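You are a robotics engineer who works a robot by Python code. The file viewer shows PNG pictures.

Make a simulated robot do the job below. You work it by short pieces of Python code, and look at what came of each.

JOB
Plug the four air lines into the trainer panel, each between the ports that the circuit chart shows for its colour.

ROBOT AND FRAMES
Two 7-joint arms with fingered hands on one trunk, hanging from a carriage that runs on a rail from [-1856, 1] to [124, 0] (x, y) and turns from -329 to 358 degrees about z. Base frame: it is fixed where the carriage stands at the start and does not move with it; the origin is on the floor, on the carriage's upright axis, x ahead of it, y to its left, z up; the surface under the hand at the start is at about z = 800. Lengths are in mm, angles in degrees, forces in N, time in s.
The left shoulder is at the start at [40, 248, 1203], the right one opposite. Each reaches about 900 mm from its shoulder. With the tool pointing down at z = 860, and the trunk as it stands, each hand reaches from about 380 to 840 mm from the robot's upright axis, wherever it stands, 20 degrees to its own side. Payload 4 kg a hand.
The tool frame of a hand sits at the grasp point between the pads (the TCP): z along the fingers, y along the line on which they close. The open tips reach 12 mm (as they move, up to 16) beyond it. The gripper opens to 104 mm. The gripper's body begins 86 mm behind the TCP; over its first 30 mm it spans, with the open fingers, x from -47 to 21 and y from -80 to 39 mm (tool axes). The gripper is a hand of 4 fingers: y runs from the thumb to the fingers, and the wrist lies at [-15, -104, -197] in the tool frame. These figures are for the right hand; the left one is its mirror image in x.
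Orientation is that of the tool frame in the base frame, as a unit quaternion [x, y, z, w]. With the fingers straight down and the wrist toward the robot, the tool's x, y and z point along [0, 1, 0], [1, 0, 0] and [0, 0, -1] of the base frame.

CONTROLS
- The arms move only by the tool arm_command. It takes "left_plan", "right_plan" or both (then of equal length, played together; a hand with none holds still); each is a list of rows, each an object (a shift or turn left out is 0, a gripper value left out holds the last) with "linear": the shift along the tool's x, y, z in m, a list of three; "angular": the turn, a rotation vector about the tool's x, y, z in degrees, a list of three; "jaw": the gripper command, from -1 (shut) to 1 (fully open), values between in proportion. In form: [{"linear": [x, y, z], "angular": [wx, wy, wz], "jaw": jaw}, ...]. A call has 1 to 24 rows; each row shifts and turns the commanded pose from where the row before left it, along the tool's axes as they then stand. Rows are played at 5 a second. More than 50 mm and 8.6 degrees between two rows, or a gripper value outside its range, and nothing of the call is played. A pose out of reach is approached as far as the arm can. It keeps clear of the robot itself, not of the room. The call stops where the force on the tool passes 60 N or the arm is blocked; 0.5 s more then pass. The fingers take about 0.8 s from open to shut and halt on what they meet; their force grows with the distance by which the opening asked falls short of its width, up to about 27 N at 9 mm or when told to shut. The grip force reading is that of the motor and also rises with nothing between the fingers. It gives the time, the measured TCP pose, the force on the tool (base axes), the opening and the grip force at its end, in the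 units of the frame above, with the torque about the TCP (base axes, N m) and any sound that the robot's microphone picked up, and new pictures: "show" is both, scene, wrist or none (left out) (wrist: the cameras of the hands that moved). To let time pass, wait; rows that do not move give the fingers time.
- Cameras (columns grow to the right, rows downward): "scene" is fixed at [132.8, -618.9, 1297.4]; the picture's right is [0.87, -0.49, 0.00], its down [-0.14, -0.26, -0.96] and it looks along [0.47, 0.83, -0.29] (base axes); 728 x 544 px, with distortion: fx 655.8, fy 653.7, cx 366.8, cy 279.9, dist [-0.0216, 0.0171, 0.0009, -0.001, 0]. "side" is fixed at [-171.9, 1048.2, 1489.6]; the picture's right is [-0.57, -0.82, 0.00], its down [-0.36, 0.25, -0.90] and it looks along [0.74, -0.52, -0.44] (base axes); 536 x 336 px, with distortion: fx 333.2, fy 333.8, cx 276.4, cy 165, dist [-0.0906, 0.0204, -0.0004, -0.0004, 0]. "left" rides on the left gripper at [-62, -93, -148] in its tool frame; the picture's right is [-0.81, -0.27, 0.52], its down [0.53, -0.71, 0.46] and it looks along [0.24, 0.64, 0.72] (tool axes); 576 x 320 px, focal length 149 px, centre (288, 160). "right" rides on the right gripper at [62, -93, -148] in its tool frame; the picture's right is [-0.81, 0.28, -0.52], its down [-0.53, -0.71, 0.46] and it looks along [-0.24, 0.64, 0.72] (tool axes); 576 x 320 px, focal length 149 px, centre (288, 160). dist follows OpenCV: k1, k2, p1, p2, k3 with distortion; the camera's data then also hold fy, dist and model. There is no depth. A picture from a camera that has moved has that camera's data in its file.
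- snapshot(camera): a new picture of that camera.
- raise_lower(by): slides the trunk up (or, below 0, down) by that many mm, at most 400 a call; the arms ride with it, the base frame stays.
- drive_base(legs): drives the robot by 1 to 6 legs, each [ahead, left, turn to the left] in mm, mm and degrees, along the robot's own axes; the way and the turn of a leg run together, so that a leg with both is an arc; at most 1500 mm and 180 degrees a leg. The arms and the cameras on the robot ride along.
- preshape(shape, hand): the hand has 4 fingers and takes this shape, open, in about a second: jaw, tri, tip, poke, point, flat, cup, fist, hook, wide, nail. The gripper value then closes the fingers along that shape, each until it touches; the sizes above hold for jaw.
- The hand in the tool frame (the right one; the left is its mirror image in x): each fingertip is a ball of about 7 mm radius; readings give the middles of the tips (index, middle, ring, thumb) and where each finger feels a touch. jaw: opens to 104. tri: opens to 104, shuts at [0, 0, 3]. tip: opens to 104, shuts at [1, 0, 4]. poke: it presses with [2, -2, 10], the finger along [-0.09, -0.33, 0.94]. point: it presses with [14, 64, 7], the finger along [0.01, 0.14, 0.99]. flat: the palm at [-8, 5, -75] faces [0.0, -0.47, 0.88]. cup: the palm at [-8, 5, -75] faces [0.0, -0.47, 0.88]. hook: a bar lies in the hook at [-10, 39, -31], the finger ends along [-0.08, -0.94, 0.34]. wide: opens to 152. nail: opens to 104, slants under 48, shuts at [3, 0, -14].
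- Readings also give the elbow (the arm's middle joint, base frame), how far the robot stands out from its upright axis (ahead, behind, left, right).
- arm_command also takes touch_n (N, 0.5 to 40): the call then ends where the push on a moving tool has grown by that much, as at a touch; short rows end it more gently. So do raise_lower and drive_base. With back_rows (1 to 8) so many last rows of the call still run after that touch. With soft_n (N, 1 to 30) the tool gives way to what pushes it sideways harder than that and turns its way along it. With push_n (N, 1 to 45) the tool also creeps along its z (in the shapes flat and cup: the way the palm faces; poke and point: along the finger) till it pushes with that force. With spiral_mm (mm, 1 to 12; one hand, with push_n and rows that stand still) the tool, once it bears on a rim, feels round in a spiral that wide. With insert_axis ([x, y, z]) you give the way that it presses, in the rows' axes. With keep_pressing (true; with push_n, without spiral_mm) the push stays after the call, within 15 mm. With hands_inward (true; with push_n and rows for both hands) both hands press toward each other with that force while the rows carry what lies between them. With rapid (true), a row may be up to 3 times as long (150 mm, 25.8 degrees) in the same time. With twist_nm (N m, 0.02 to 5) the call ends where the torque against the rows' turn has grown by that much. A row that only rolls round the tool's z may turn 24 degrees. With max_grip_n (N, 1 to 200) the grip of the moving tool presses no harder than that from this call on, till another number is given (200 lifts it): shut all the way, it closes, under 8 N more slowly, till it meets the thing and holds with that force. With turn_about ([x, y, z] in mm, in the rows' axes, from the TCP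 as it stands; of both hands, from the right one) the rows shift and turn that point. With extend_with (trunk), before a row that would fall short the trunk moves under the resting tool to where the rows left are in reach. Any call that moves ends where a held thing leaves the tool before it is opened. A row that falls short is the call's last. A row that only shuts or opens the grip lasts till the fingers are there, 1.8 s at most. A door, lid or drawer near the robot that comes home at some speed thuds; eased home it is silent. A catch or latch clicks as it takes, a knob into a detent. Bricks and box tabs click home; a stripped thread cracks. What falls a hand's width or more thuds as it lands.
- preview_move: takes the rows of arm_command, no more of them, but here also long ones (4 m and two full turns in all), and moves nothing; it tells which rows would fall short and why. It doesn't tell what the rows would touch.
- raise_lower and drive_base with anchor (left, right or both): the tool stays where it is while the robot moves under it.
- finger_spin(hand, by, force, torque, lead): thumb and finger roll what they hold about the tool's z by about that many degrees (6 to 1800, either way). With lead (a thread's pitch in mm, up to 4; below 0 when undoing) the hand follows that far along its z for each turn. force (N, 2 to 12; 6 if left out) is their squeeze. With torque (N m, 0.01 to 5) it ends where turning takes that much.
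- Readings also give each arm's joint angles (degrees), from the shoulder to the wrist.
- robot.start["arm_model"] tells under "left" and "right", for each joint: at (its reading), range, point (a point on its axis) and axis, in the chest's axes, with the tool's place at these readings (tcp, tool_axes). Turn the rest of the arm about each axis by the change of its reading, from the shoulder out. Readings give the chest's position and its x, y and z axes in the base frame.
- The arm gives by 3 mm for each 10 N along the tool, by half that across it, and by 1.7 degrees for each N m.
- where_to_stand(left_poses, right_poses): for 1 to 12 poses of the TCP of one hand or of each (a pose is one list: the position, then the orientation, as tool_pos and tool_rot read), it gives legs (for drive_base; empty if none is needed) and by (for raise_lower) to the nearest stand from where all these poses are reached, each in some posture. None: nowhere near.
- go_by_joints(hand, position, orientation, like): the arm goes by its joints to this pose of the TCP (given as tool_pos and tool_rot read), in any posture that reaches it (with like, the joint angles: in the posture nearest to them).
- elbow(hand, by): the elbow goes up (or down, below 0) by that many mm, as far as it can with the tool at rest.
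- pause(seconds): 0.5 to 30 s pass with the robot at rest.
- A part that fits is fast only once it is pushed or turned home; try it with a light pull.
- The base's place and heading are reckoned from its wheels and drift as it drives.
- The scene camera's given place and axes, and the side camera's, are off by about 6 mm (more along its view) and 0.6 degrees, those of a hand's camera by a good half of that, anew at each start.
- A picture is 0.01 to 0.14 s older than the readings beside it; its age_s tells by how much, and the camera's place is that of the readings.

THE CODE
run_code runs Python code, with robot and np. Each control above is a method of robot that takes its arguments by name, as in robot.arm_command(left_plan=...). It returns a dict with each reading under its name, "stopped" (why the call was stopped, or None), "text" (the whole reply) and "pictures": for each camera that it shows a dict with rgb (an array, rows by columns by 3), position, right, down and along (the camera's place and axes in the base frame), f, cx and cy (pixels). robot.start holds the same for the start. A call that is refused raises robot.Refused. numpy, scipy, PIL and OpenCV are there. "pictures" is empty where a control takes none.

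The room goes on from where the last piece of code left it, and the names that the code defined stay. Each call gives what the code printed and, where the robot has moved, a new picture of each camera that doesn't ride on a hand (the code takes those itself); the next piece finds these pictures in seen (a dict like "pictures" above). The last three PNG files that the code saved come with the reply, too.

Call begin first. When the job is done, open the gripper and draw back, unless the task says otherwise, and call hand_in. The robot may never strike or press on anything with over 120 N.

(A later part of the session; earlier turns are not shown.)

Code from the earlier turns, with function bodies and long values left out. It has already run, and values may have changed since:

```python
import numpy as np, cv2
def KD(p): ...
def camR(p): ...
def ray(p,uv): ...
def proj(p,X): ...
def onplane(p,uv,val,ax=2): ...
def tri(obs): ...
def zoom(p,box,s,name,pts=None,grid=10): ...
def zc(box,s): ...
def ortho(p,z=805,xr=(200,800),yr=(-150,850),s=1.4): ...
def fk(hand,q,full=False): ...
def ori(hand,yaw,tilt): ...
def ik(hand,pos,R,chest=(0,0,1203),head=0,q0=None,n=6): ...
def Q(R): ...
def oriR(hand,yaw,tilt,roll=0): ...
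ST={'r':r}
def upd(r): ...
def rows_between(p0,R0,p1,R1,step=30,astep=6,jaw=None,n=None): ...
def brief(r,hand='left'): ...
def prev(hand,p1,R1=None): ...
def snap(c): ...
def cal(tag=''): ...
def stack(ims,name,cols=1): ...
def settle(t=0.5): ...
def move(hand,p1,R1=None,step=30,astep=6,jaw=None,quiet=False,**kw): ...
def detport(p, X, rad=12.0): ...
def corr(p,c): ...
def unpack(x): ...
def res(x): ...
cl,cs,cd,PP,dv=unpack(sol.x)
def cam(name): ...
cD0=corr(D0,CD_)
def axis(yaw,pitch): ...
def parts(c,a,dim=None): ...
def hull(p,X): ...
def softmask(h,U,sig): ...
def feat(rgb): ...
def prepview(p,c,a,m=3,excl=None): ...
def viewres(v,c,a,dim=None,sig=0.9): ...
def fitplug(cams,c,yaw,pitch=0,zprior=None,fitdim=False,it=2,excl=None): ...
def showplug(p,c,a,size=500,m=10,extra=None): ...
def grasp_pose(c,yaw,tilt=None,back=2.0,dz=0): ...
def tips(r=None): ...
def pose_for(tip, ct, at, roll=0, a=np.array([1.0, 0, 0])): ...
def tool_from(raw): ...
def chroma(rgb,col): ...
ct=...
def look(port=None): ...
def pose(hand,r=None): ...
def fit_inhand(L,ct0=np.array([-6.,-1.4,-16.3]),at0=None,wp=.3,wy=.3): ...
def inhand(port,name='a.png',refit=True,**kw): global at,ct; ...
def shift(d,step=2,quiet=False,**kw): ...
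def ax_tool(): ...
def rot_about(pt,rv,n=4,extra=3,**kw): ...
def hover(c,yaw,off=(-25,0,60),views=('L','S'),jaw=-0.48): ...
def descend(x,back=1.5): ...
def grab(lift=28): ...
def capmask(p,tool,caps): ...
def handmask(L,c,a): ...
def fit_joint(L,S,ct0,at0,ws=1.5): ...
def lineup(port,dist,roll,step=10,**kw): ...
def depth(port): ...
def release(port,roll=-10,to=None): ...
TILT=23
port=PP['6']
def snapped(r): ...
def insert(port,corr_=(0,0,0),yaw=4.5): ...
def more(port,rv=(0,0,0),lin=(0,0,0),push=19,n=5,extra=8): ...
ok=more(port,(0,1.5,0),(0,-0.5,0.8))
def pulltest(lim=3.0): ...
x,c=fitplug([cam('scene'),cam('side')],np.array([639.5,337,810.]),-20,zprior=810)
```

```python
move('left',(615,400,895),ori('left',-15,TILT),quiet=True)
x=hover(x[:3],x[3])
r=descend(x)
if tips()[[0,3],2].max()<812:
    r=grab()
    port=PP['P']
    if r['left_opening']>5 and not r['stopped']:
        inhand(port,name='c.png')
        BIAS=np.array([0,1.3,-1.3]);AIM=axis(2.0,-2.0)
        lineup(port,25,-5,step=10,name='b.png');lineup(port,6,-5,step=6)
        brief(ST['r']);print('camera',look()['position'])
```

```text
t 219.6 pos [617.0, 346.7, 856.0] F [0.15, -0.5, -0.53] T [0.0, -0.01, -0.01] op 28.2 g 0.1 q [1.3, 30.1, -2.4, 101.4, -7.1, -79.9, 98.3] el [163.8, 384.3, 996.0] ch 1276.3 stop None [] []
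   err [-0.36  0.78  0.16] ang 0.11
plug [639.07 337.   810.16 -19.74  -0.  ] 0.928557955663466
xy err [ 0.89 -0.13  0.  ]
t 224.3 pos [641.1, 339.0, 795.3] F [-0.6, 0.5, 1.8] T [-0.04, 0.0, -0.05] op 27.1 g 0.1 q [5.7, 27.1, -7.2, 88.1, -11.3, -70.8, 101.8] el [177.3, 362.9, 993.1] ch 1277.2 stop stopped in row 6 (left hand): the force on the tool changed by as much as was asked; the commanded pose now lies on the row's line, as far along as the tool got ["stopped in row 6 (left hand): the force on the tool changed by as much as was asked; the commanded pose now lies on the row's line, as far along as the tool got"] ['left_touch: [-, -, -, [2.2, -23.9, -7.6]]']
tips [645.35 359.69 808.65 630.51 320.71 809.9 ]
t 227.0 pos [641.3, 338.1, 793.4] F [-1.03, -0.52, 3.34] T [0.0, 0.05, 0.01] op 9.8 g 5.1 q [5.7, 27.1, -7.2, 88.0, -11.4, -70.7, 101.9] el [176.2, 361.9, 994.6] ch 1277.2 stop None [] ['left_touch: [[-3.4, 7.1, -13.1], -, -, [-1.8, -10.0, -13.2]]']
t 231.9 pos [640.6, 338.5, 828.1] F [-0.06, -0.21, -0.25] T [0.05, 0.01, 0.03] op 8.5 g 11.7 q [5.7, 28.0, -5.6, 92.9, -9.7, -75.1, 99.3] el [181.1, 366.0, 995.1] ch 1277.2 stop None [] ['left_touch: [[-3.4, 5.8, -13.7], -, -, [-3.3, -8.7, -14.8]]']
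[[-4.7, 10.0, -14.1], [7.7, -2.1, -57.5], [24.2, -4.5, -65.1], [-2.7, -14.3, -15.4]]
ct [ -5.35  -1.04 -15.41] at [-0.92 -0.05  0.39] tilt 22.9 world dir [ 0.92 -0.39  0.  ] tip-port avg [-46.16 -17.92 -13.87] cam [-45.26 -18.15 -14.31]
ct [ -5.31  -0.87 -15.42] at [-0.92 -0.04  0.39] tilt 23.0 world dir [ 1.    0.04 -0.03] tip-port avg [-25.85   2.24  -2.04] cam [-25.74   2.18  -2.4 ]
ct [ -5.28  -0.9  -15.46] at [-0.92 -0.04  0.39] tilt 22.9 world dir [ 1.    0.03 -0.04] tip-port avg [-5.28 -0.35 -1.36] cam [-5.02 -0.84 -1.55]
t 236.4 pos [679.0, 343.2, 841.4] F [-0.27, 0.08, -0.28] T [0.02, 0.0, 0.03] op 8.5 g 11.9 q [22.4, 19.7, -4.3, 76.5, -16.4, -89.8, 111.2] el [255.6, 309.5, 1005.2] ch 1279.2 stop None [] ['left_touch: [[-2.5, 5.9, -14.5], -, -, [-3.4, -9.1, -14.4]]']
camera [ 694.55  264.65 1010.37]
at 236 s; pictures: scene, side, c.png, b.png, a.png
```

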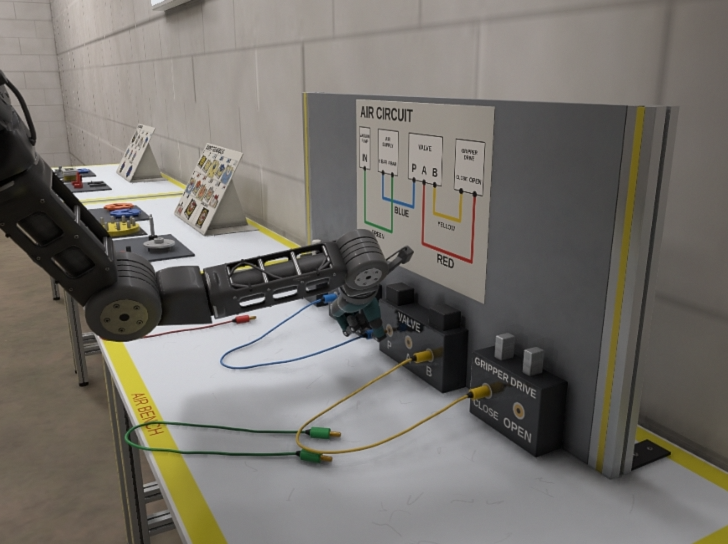

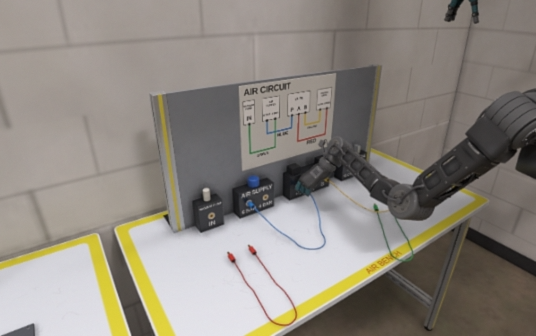

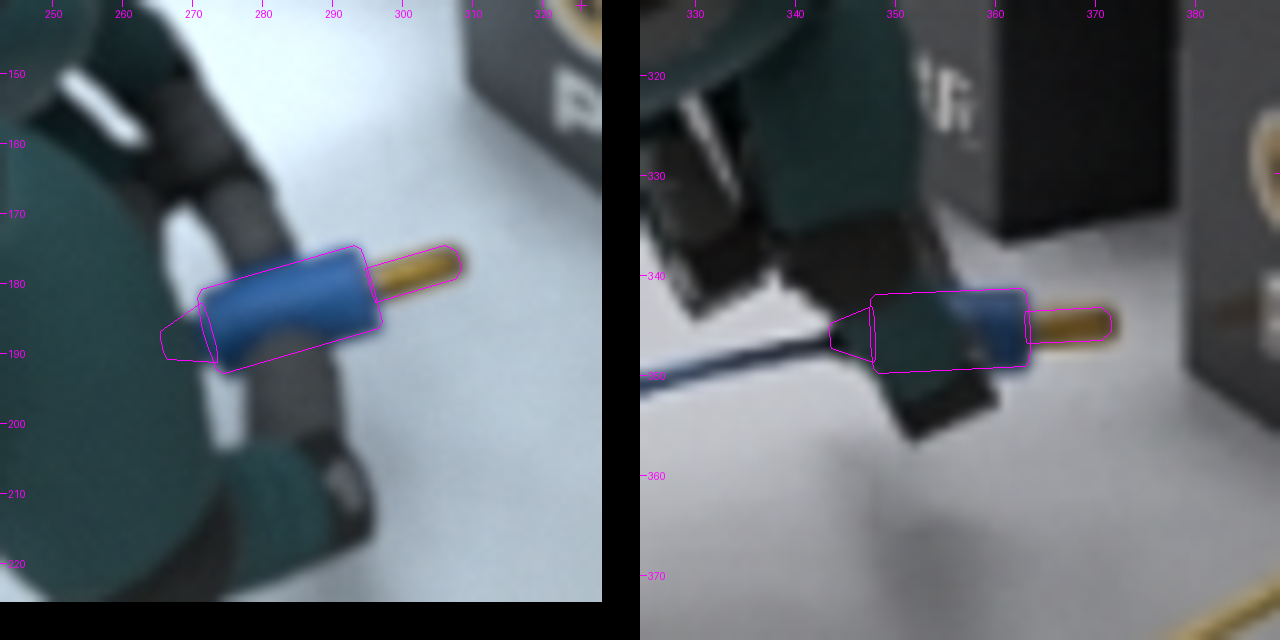

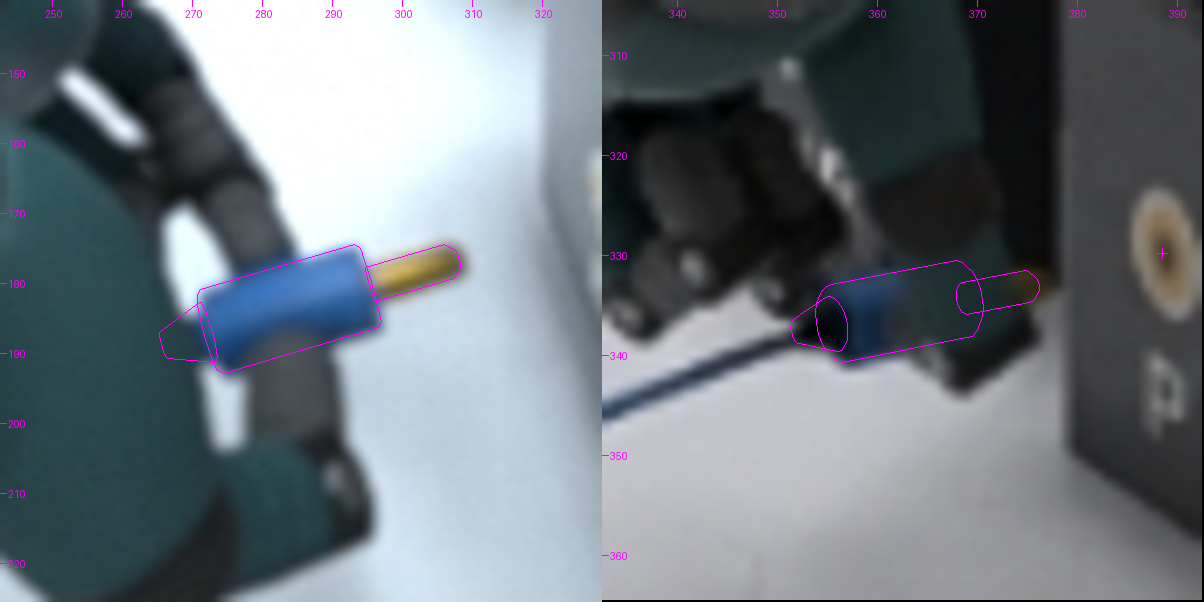

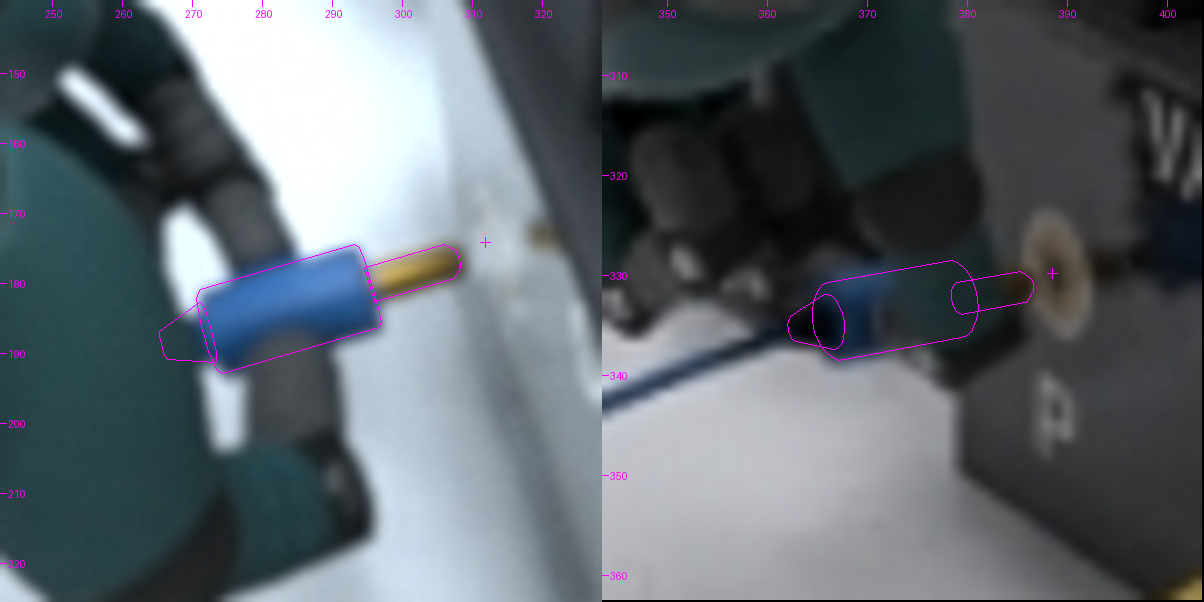

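```python
def insert(port,corr_=(0,0,0),yaw=4.0,push=18):
    if np.linalg.norm(corr_)>0: shift(corr_,quiet=True)
    r=shift([15,0,0],step=1.2,touch_n=4,quiet=True)
    r=settle();brief(r);d=depth(port)
    if d<2.5: print('not entered');return False
    return more(port,(0,0.5,yaw),(0,-0.3,1.2),push=push,n=6,extra=12)
ok=insert(port,(0,1.4,0.2));print(ok)
inhand(port,refit=False);
```

```text
t 240.6 pos [690.6, 345.1, 842.0] F [-1.95, 0.14, -0.6] T [0.02, -0.04, -0.03] op 8.2 g 13.7 q [24.8, 19.4, -4.5, 73.0, -16.7, -88.5, 111.0] el [267.1, 306.8, 1011.6] ch 1279.2 stop None [] ['left_touch: [[-3.9, 6.5, -13.5], -, -, [-1.8, -8.6, -14.4]]']
tip-port [ 5.9   2.4  -1.01]
t 244.4 pos [699.1, 345.2, 840.2] F [-15.93, -0.92, 1.31] T [0.0, -0.24, 0.05] op 8.4 g 27.1 q [29.9, 17.8, -4.5, 66.1, -18.4, -89.7, 113.8] el [289.2, 291.6, 1023.9] ch 1279.7 stop None [] ['left_touch: [[-2.8, 6.5, -13.6], -, -, [-0.2, -7.7, -14.9]]']
tip-port [15.21  4.43 -3.37]
camera [ 724.49  270.26 1008.82]
False
ct [ -5.28  -0.9  -15.46] at [-0.92 -0.04  0.39] tilt 22.9 world dir [ 0.99  0.11 -0.06] tip-port avg [15.21  4.43 -3.37] cam [15.79  4.32 -3.83]
at 244 s; pictures: scene, side, a.png
```

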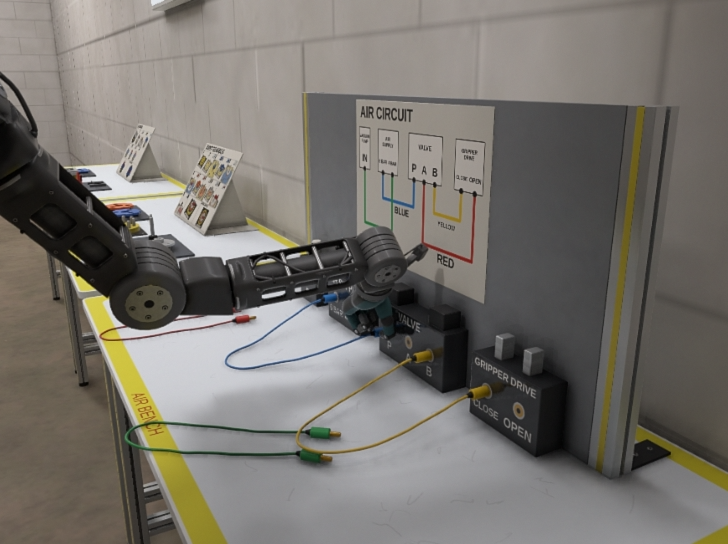

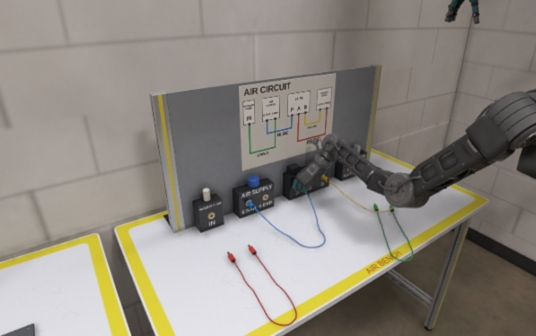

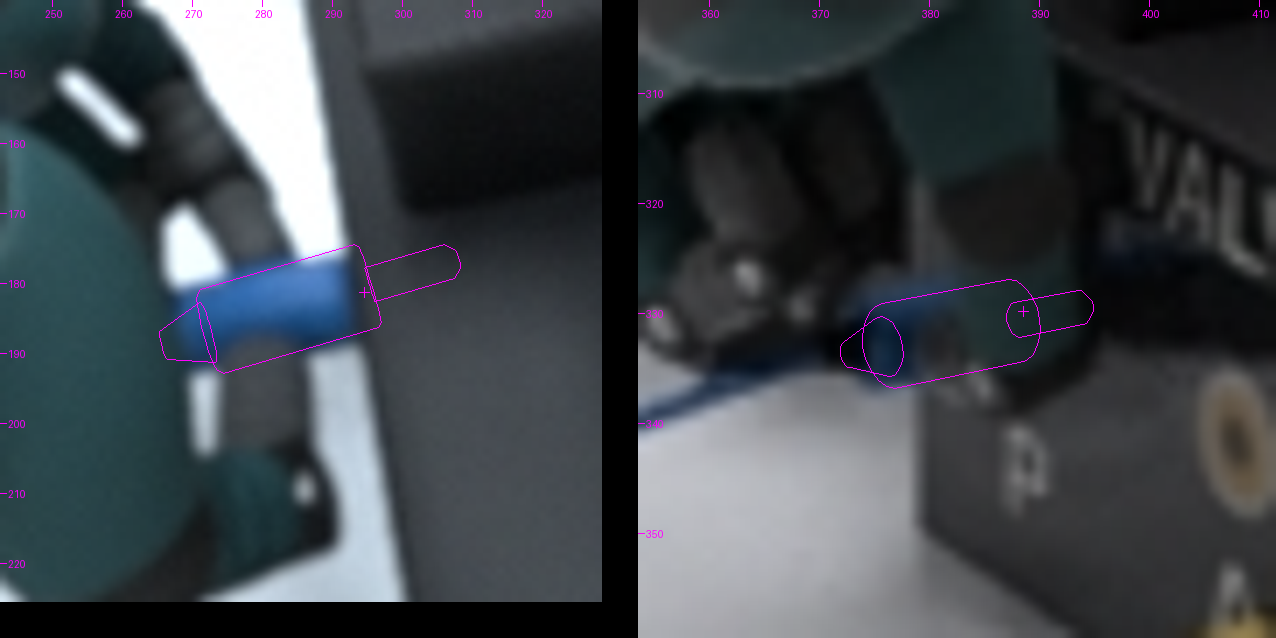

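```python
ok=more(port,(0,0.8,0),(0,-0.4,1.0),push=20);print(ok)
if ok and pulltest(): release(port,-5)
else: inhand(port,refit=False)
```

```text
t 247.5 pos [704.3, 345.2, 841.6] F [-18.71, -0.47, 0.78] T [0.01, -0.31, 0.07] op 8.4 g 26.4 q [33.3, 17.4, -4.9, 61.5, -18.3, -90.7, 112.2] el [300.8, 284.5, 1036.0] ch 1279.7 stop None ['heard: snap'] ['left_touch: [[-2.3, 7.0, -13.4], -, -, [1.1, -7.8, -16.0]]']
tip-port [20.3   4.39 -3.97]
camera [ 736.88  270.16 1007.7 ]
True
0 [703.8, 345.1, 841.7] [-13.79, -0.13, -0.46] []
1 [702.6, 344.4, 841.3] [-9.46, 0.64, -1.44] []
2 [702.5, 344.5, 840.7] [-4.88, 0.47, -1.65] []
3 [702.2, 344.4, 840.8] [-2.48, 0.89, -0.65] []
4 [702.0, 344.4, 841.1] [0.66, 0.4, -2.91] []
5 [700.8, 344.2, 840.8] [1.55, -0.35, -1.15] []
6 [700.4, 344.2, 841.0] [4.66, 0.05, -1.49] []
t 257.6 pos [700.8, 344.3, 842.0] F [0.46, -0.2, 0.1] T [0.01, -0.01, 0.01] op 27.9 g 0.0 q [31.5, 17.5, -4.5, 64.0, -18.2, -91.3, 111.7] el [294.0, 286.8, 1030.5] ch 1278.8 stop None [] ['left_touch: [-, [7.6, 1.2, -25.1], -, -]']
seat [697.26 343.53 858.08   2.79  -3.44] [-1.74 -0.83  0.27] 2.3625571026411967
at 261 s; pictures: scene, side, a.png
```

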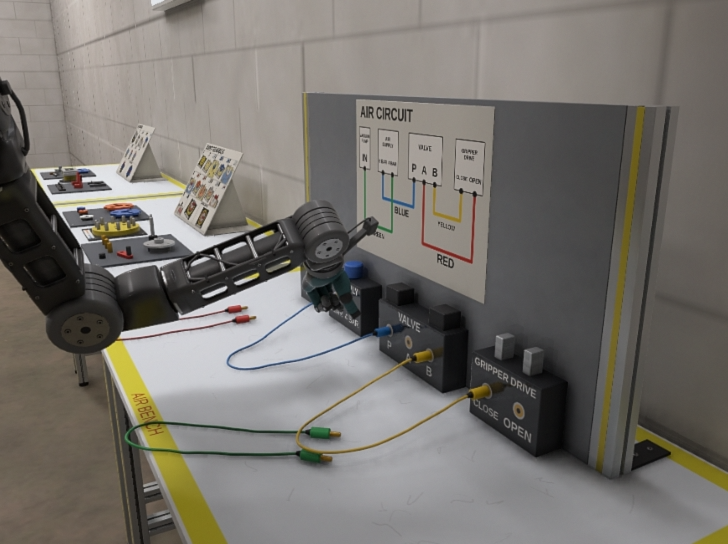

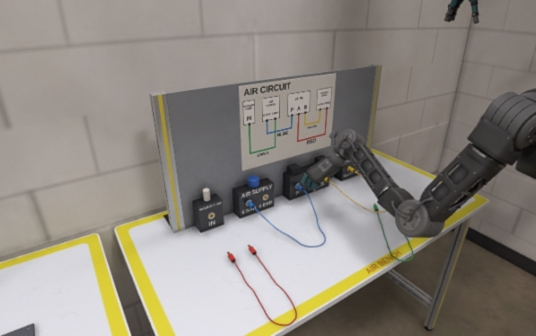

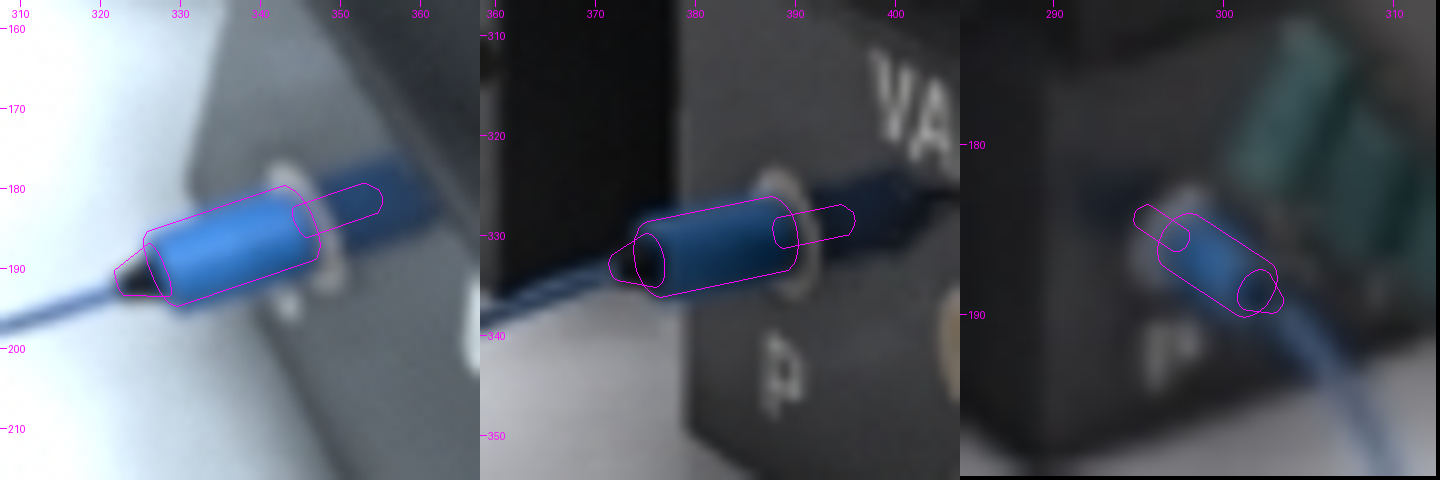

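```python
move('left',(500,230,900),ori('left',-30,TILT),quiet=True)
move('left',(410,190,875),ori('left',-38,TILT))
L=look();S=cam('scene');G1=L
stack([zoom(L,(220,130,460,320),4,None),zoom(S,(270,405,380,480),9,None)],'a.png',cols=2)
ortho(L,z=815,xr=(360,560),yr=(20,240),s=4.5).save('b.png')
```

```text
t 264.8 pos [410.9, 188.0, 875.2] F [-0.37, 0.27, 0.09] T [0.02, 0.01, -0.02] op 27.7 g 0.0 q [-27.9, 28.3, -16.1, 138.0, -23.2, -84.1, 101.7] el [12.6, 399.9, 1009.3] ch 1278.9 stop None [] []
   err [ 1.59 -1.72  0.56] ang 0.43
at 265 s; pictures: scene, side, a.png, b.png
```

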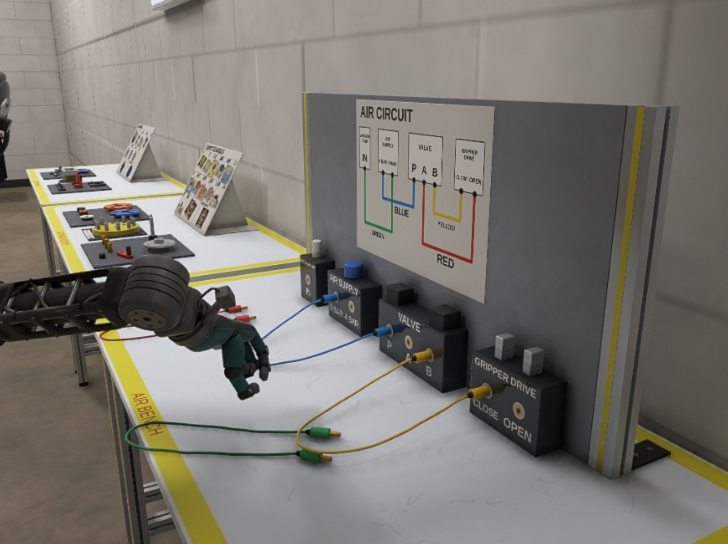

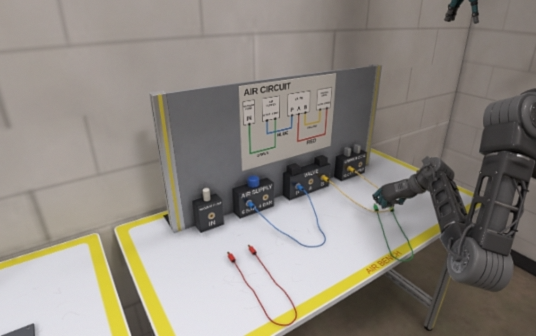

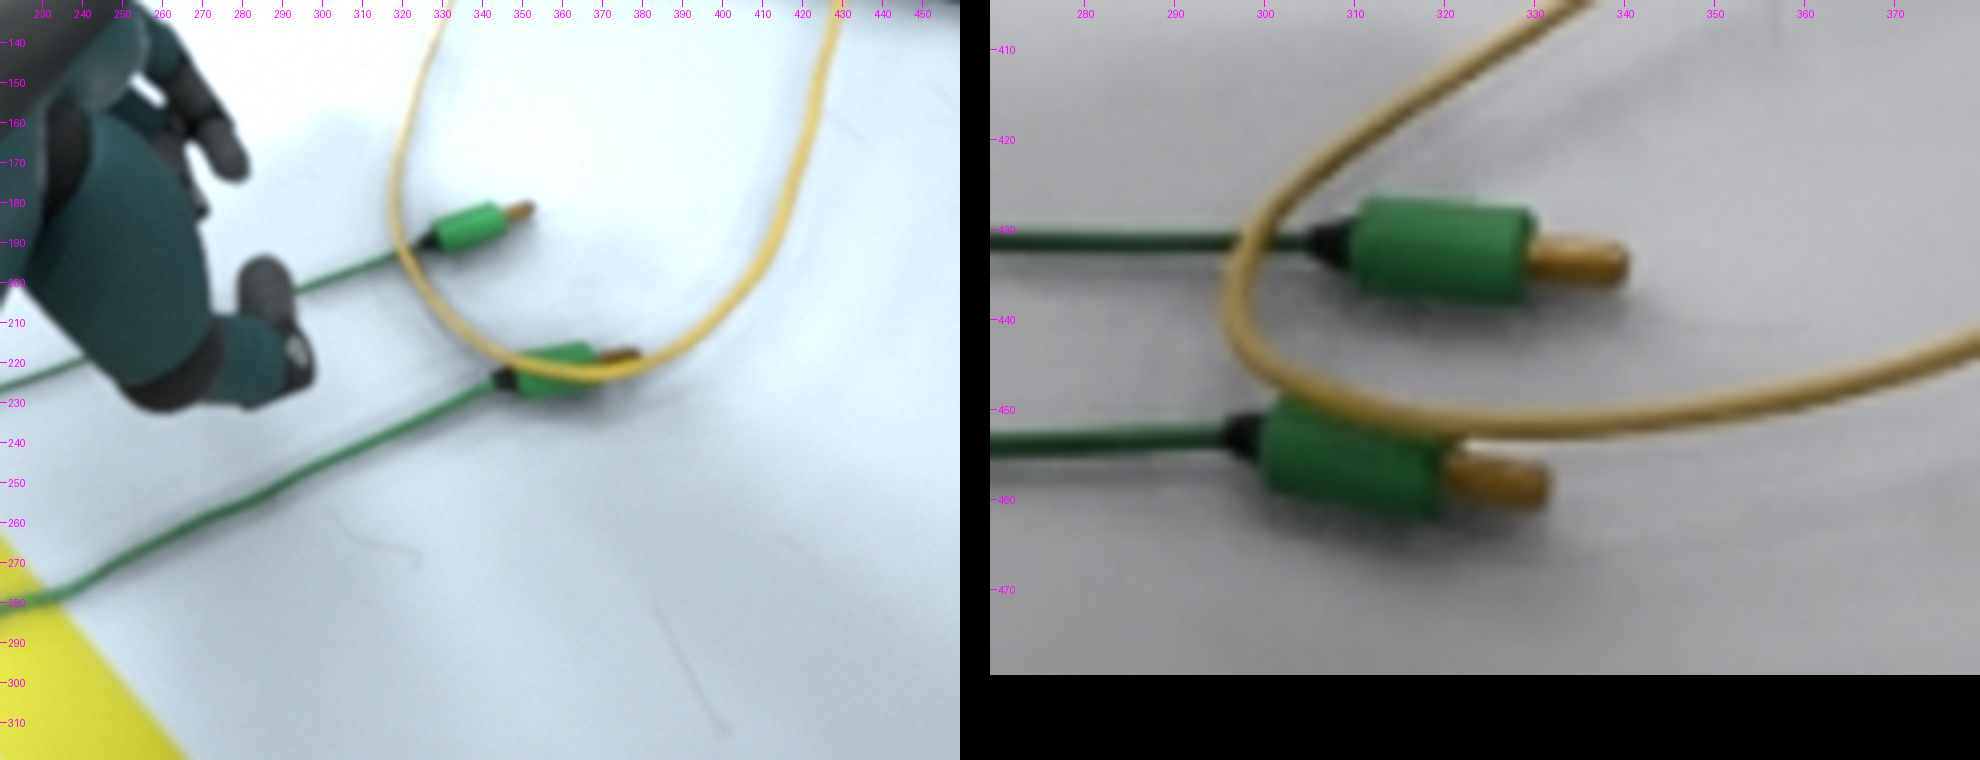

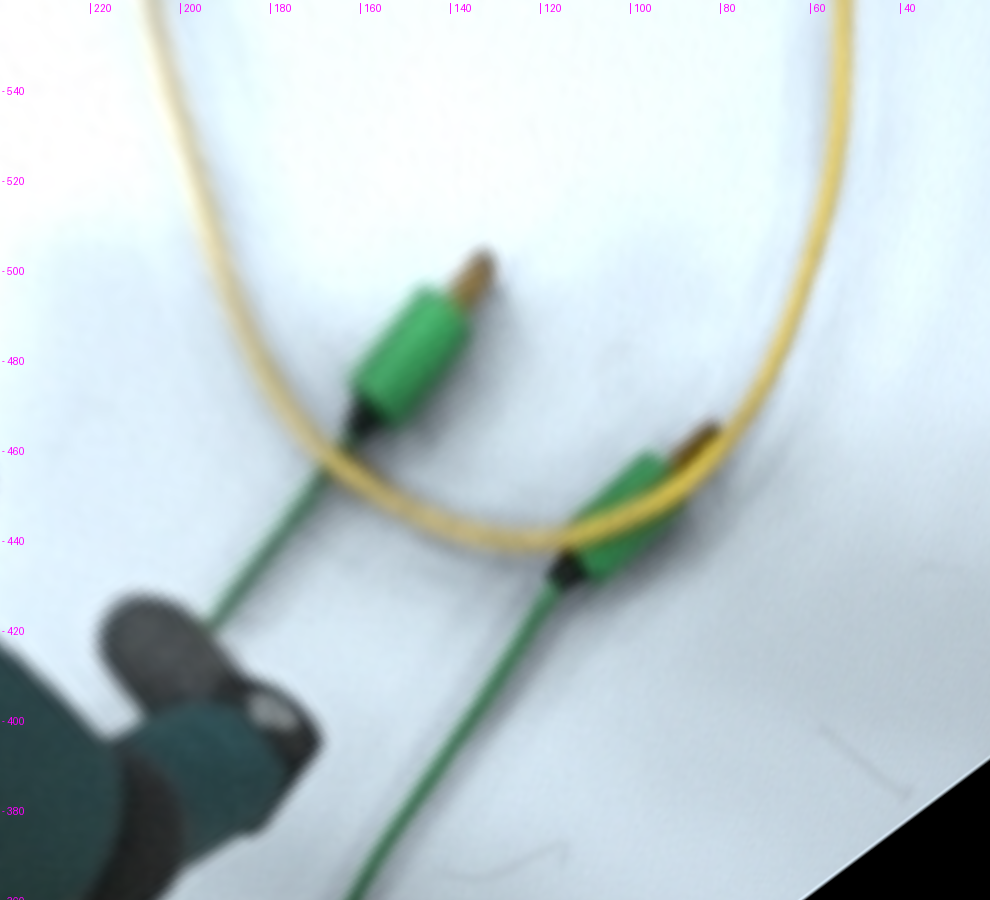

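```python
move('left',(480,400,920),ori('left',-15,TILT),quiet=True)
S=cam('scene');D=cam('side')
for uv in [(233,308.2),(241.5,318.3)]:
    c0=onplane(S,uv,810);x,c=fitplug([S,cD0],c0,0,zprior=810,it=3);print(x)
move('left',(510,640,900),ori('left',0,TILT),quiet=True)
x=hover(x[:3],x[3])
```

```text
[541.44 724.87 810.4   -3.98   0.46]
[536.05 655.34 810.21  -4.77  -0.04]
t 271.6 pos [512.3, 658.6, 854.6] F [-0.34, 0.13, -0.28] T [0.0, 0.0, 0.02] op 27.7 g 0.1 q [-21.6, 40.0, 32.9, 89.8, 11.3, -62.4, 88.9] el [75.0, 464.2, 1048.3] ch 1278.5 stop None [] []
   err [-0.15  0.4  -0.85] ang 0.48
plug [535.87 655.94 810.09  -4.08  -1.  ] 1.721655895389334
at 272 s; pictures: scene, side, a.png
```

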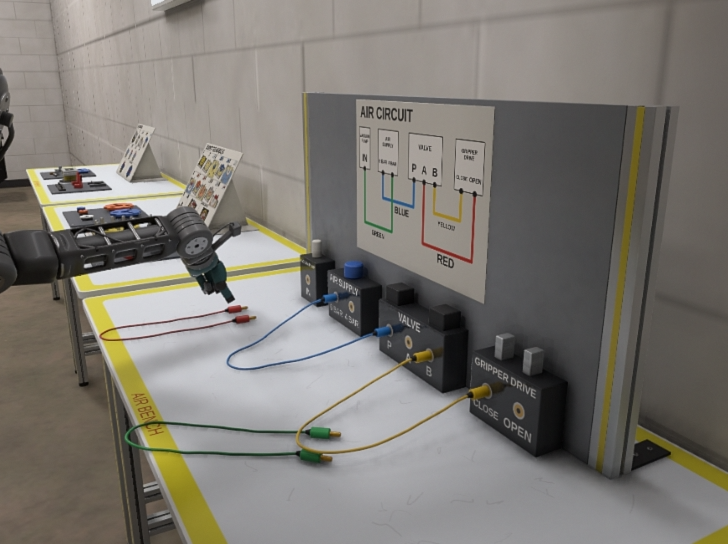

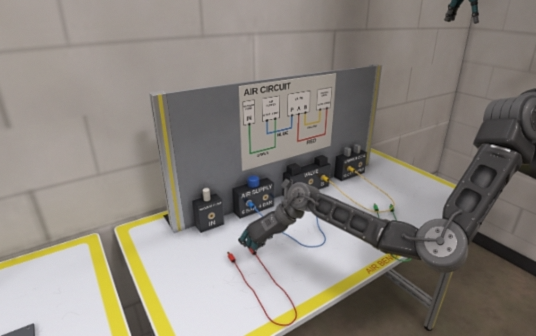

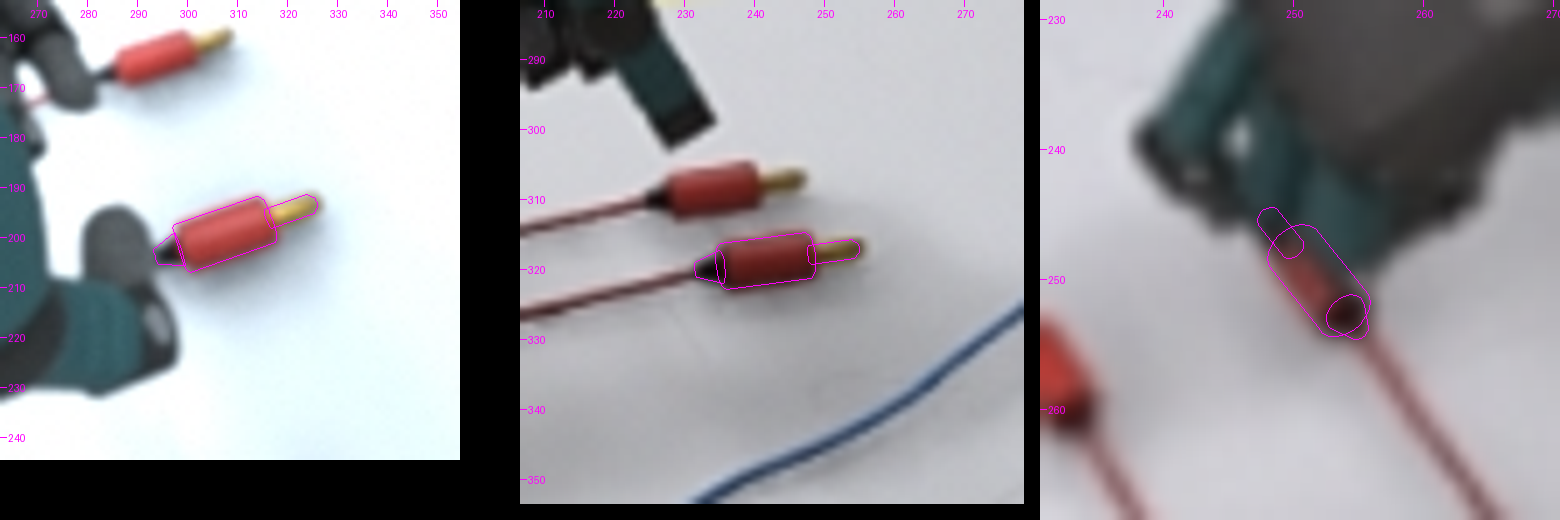

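```python
r=descend(x)
if tips()[[0,3],2].max()<812:
    r=grab()
    port=PP['A']
    if r['left_opening']>5 and not r['stopped']:
        inhand(port,name='c.png')
        for p,yw in [((520,600,900),-10),((510,450,930),-20),((550,330,915),-20),((610,282,880),-10)]:
            r=move('left',p,ori('left',yw,TILT),step=15,astep=3,quiet=True)
            if r['stopped']:break
        brief(r);inhand(port,name='a.png')
```

```text
xy err [-0.44 -1.18  0.  ]
t 277.0 pos [537.4, 656.8, 795.1] F [-0.3, -0.1, -0.1] T [-0.01, 0.01, 0.03] op 28.3 g 0.1 q [-12.8, 39.0, 24.5, 77.1, 6.3, -54.8, 91.9] el [111.5, 448.8, 1034.5] ch 1278.1 stop stopped in row 7 (left hand): the force on the tool changed by as much as was asked; the commanded pose now lies on the row's line, as far along as the tool got ["stopped in row 7 (left hand): the force on the tool changed by as much as was asked; the commanded pose now lies on the row's line, as far along as the tool got"] []
tips [535.65 677.81 808.77 531.5  635.69 809.08]
t 280.1 pos [537.4, 657.2, 794.6] F [0.11, -0.34, 3.82] T [0.0, 0.0, 0.01] op 8.8 g 5.4 q [-12.7, 38.9, 24.3, 77.0, 5.7, -54.9, 92.0] el [111.0, 448.4, 1033.9] ch 1278.1 stop None [] ['left_touch: [[-4.3, 5.0, -12.0], -, -, [-2.2, -10.9, -14.0]]']
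t 284.8 pos [535.6, 657.0, 826.0] F [-0.1, 0.48, -0.16] T [-0.02, -0.04, 0.0] op 5.4 g 26.8 q [-14.6, 39.9, 27.2, 82.2, 7.9, -59.4, 90.3] el [105.8, 459.9, 1040.6] ch 1278.1 stop None [] ['left_touch: [[-3.5, 4.1, -12.4], -, -, [-4.6, -9.8, -13.4]]']
[[-4.0, 8.8, -13.3], [8.3, -1.6, -58.8], [24.7, -3.8, -64.7], [-1.7, -13.7, -15.0]]
ct [ -4.91  -1.71 -14.42] at [-0.91 -0.07  0.41] tilt 24.3 world dir [ 0.99 -0.14 -0.03] tip-port avg [-149.3   371.65  -16.58] cam [-148.49  371.15  -16.04]
t 295.4 pos [609.2, 282.4, 879.5] F [0.4, -0.41, -0.53] T [0.01, 0.01, 0.0] op 5.7 g 27.3 q [8.3, 24.6, -11.2, 103.1, -15.7, -95.0, 107.9] el [190.0, 347.3, 989.4] ch 1279.4 stop None [] ['left_touch: [[-2.8, 4.9, -13.3], -, -, [-2.9, -10.5, -13.9]]']
ct [ -5.07  -1.53 -14.72] at [-0.92 -0.05  0.39] tilt 23.1 world dir [ 0.97 -0.22 -0.  ] tip-port avg [-76.17  -5.64  37.69] cam [-75.2   -6.67  37.93]
at 295 s; pictures: scene, side, c.png, a.png
```

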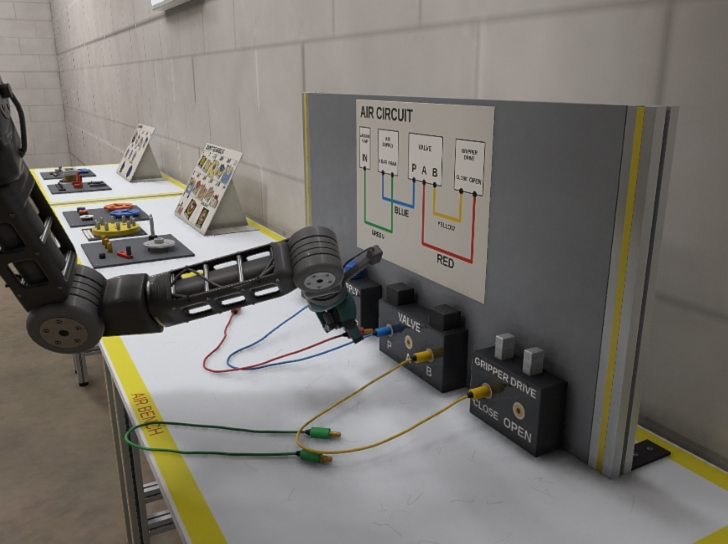

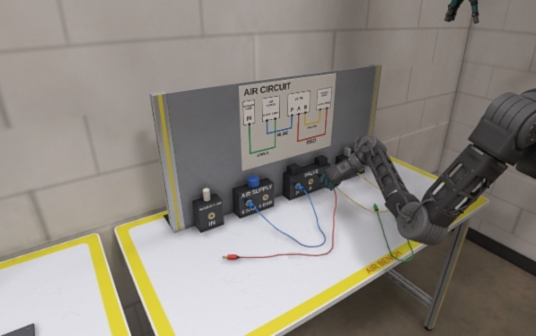

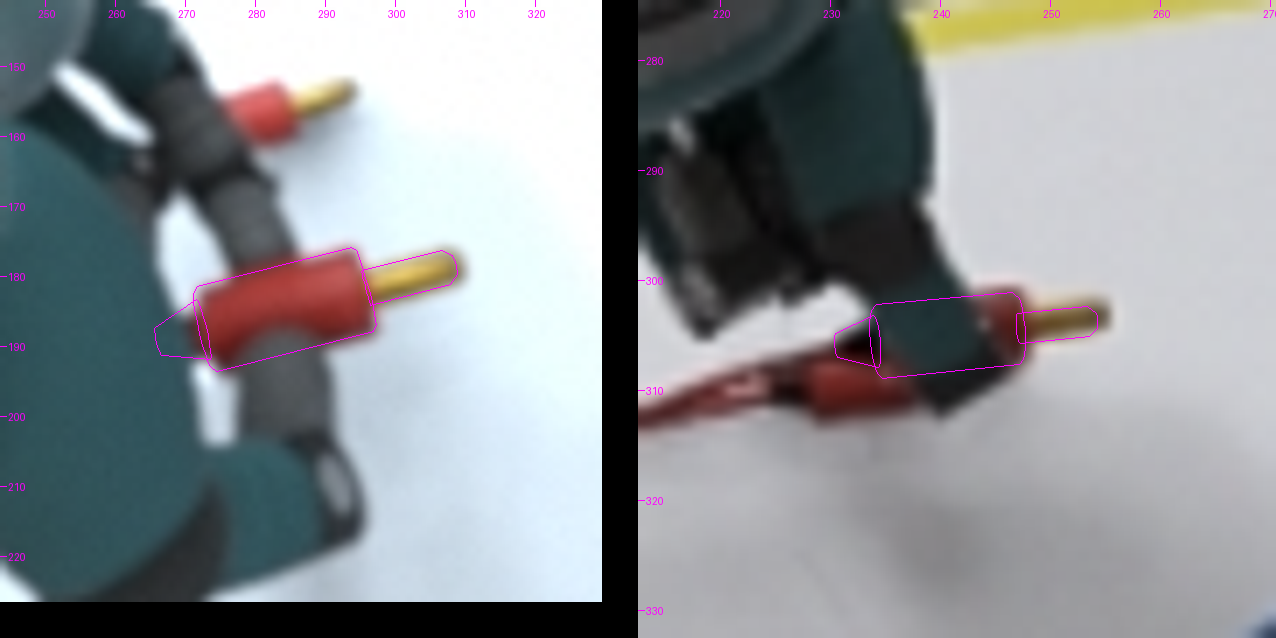

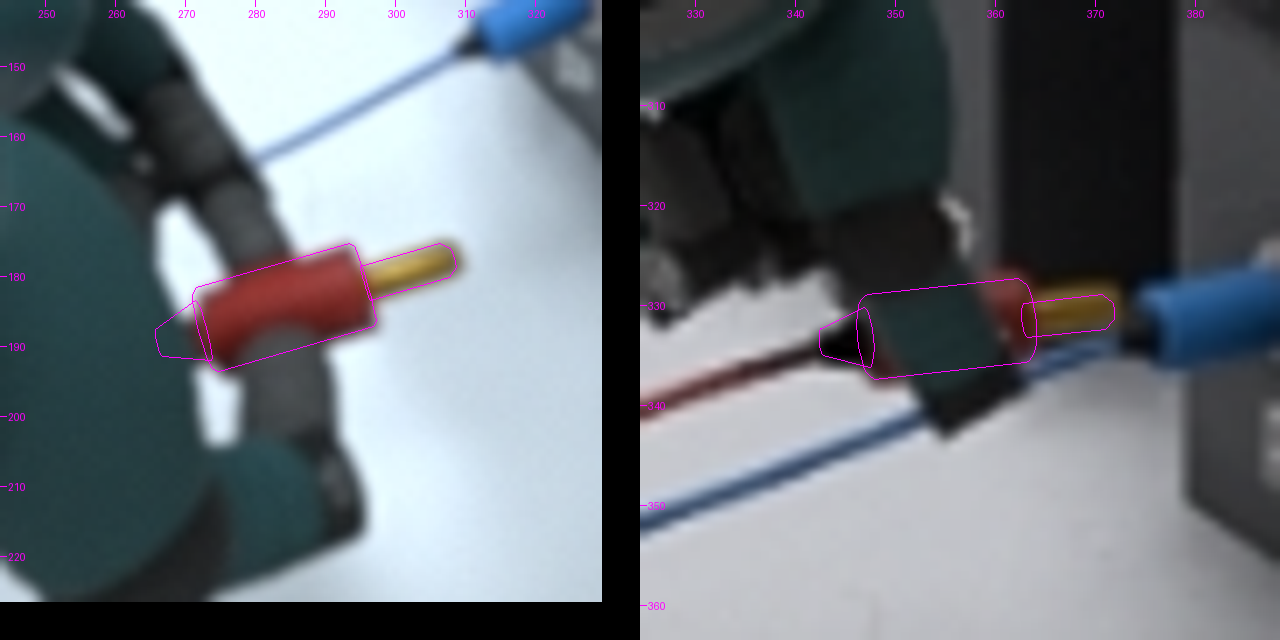

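```python
BIAS=np.array([0,1.4,-1.8]);AIM=axis(2.0,-2.5)
lineup(port,25,0,step=10,name='b.png');lineup(port,6,0,step=6)
brief(ST['r']);print('camera',look()['position'])
zoom(look(),(200,110,360,270),6,'c.png');
```

```text
ct [ -4.9   -1.47 -15.24] at [-0.92 -0.05  0.39] tilt 23.1 world dir [ 1.    0.04 -0.04] tip-port avg [-25.22   1.52  -0.09] cam [-24.4    0.32   0.02]
ct [ -4.92  -1.41 -15.31] at [-0.92 -0.04  0.39] tilt 23.1 world dir [ 1.    0.04 -0.04] tip-port avg [-7.46  2.68 -2.32] cam [-7.67  2.74 -2.83]
t 299.4 pos [677.7, 282.3, 840.9] F [-0.04, 0.11, -0.31] T [-0.02, -0.02, -0.03] op 5.5 g 26.7 q [25.6, 15.7, -12.7, 73.8, -22.4, -94.3, 117.1] el [268.2, 275.9, 1008.5] ch 1279.4 stop None [] ['left_touch: [[-2.5, 4.0, -12.8], -, -, [-3.3, -8.7, -14.8]]']
camera [ 693.16  190.1  1001.54]
at 299 s; pictures: scene, side, b.png, a.png, c.png
```

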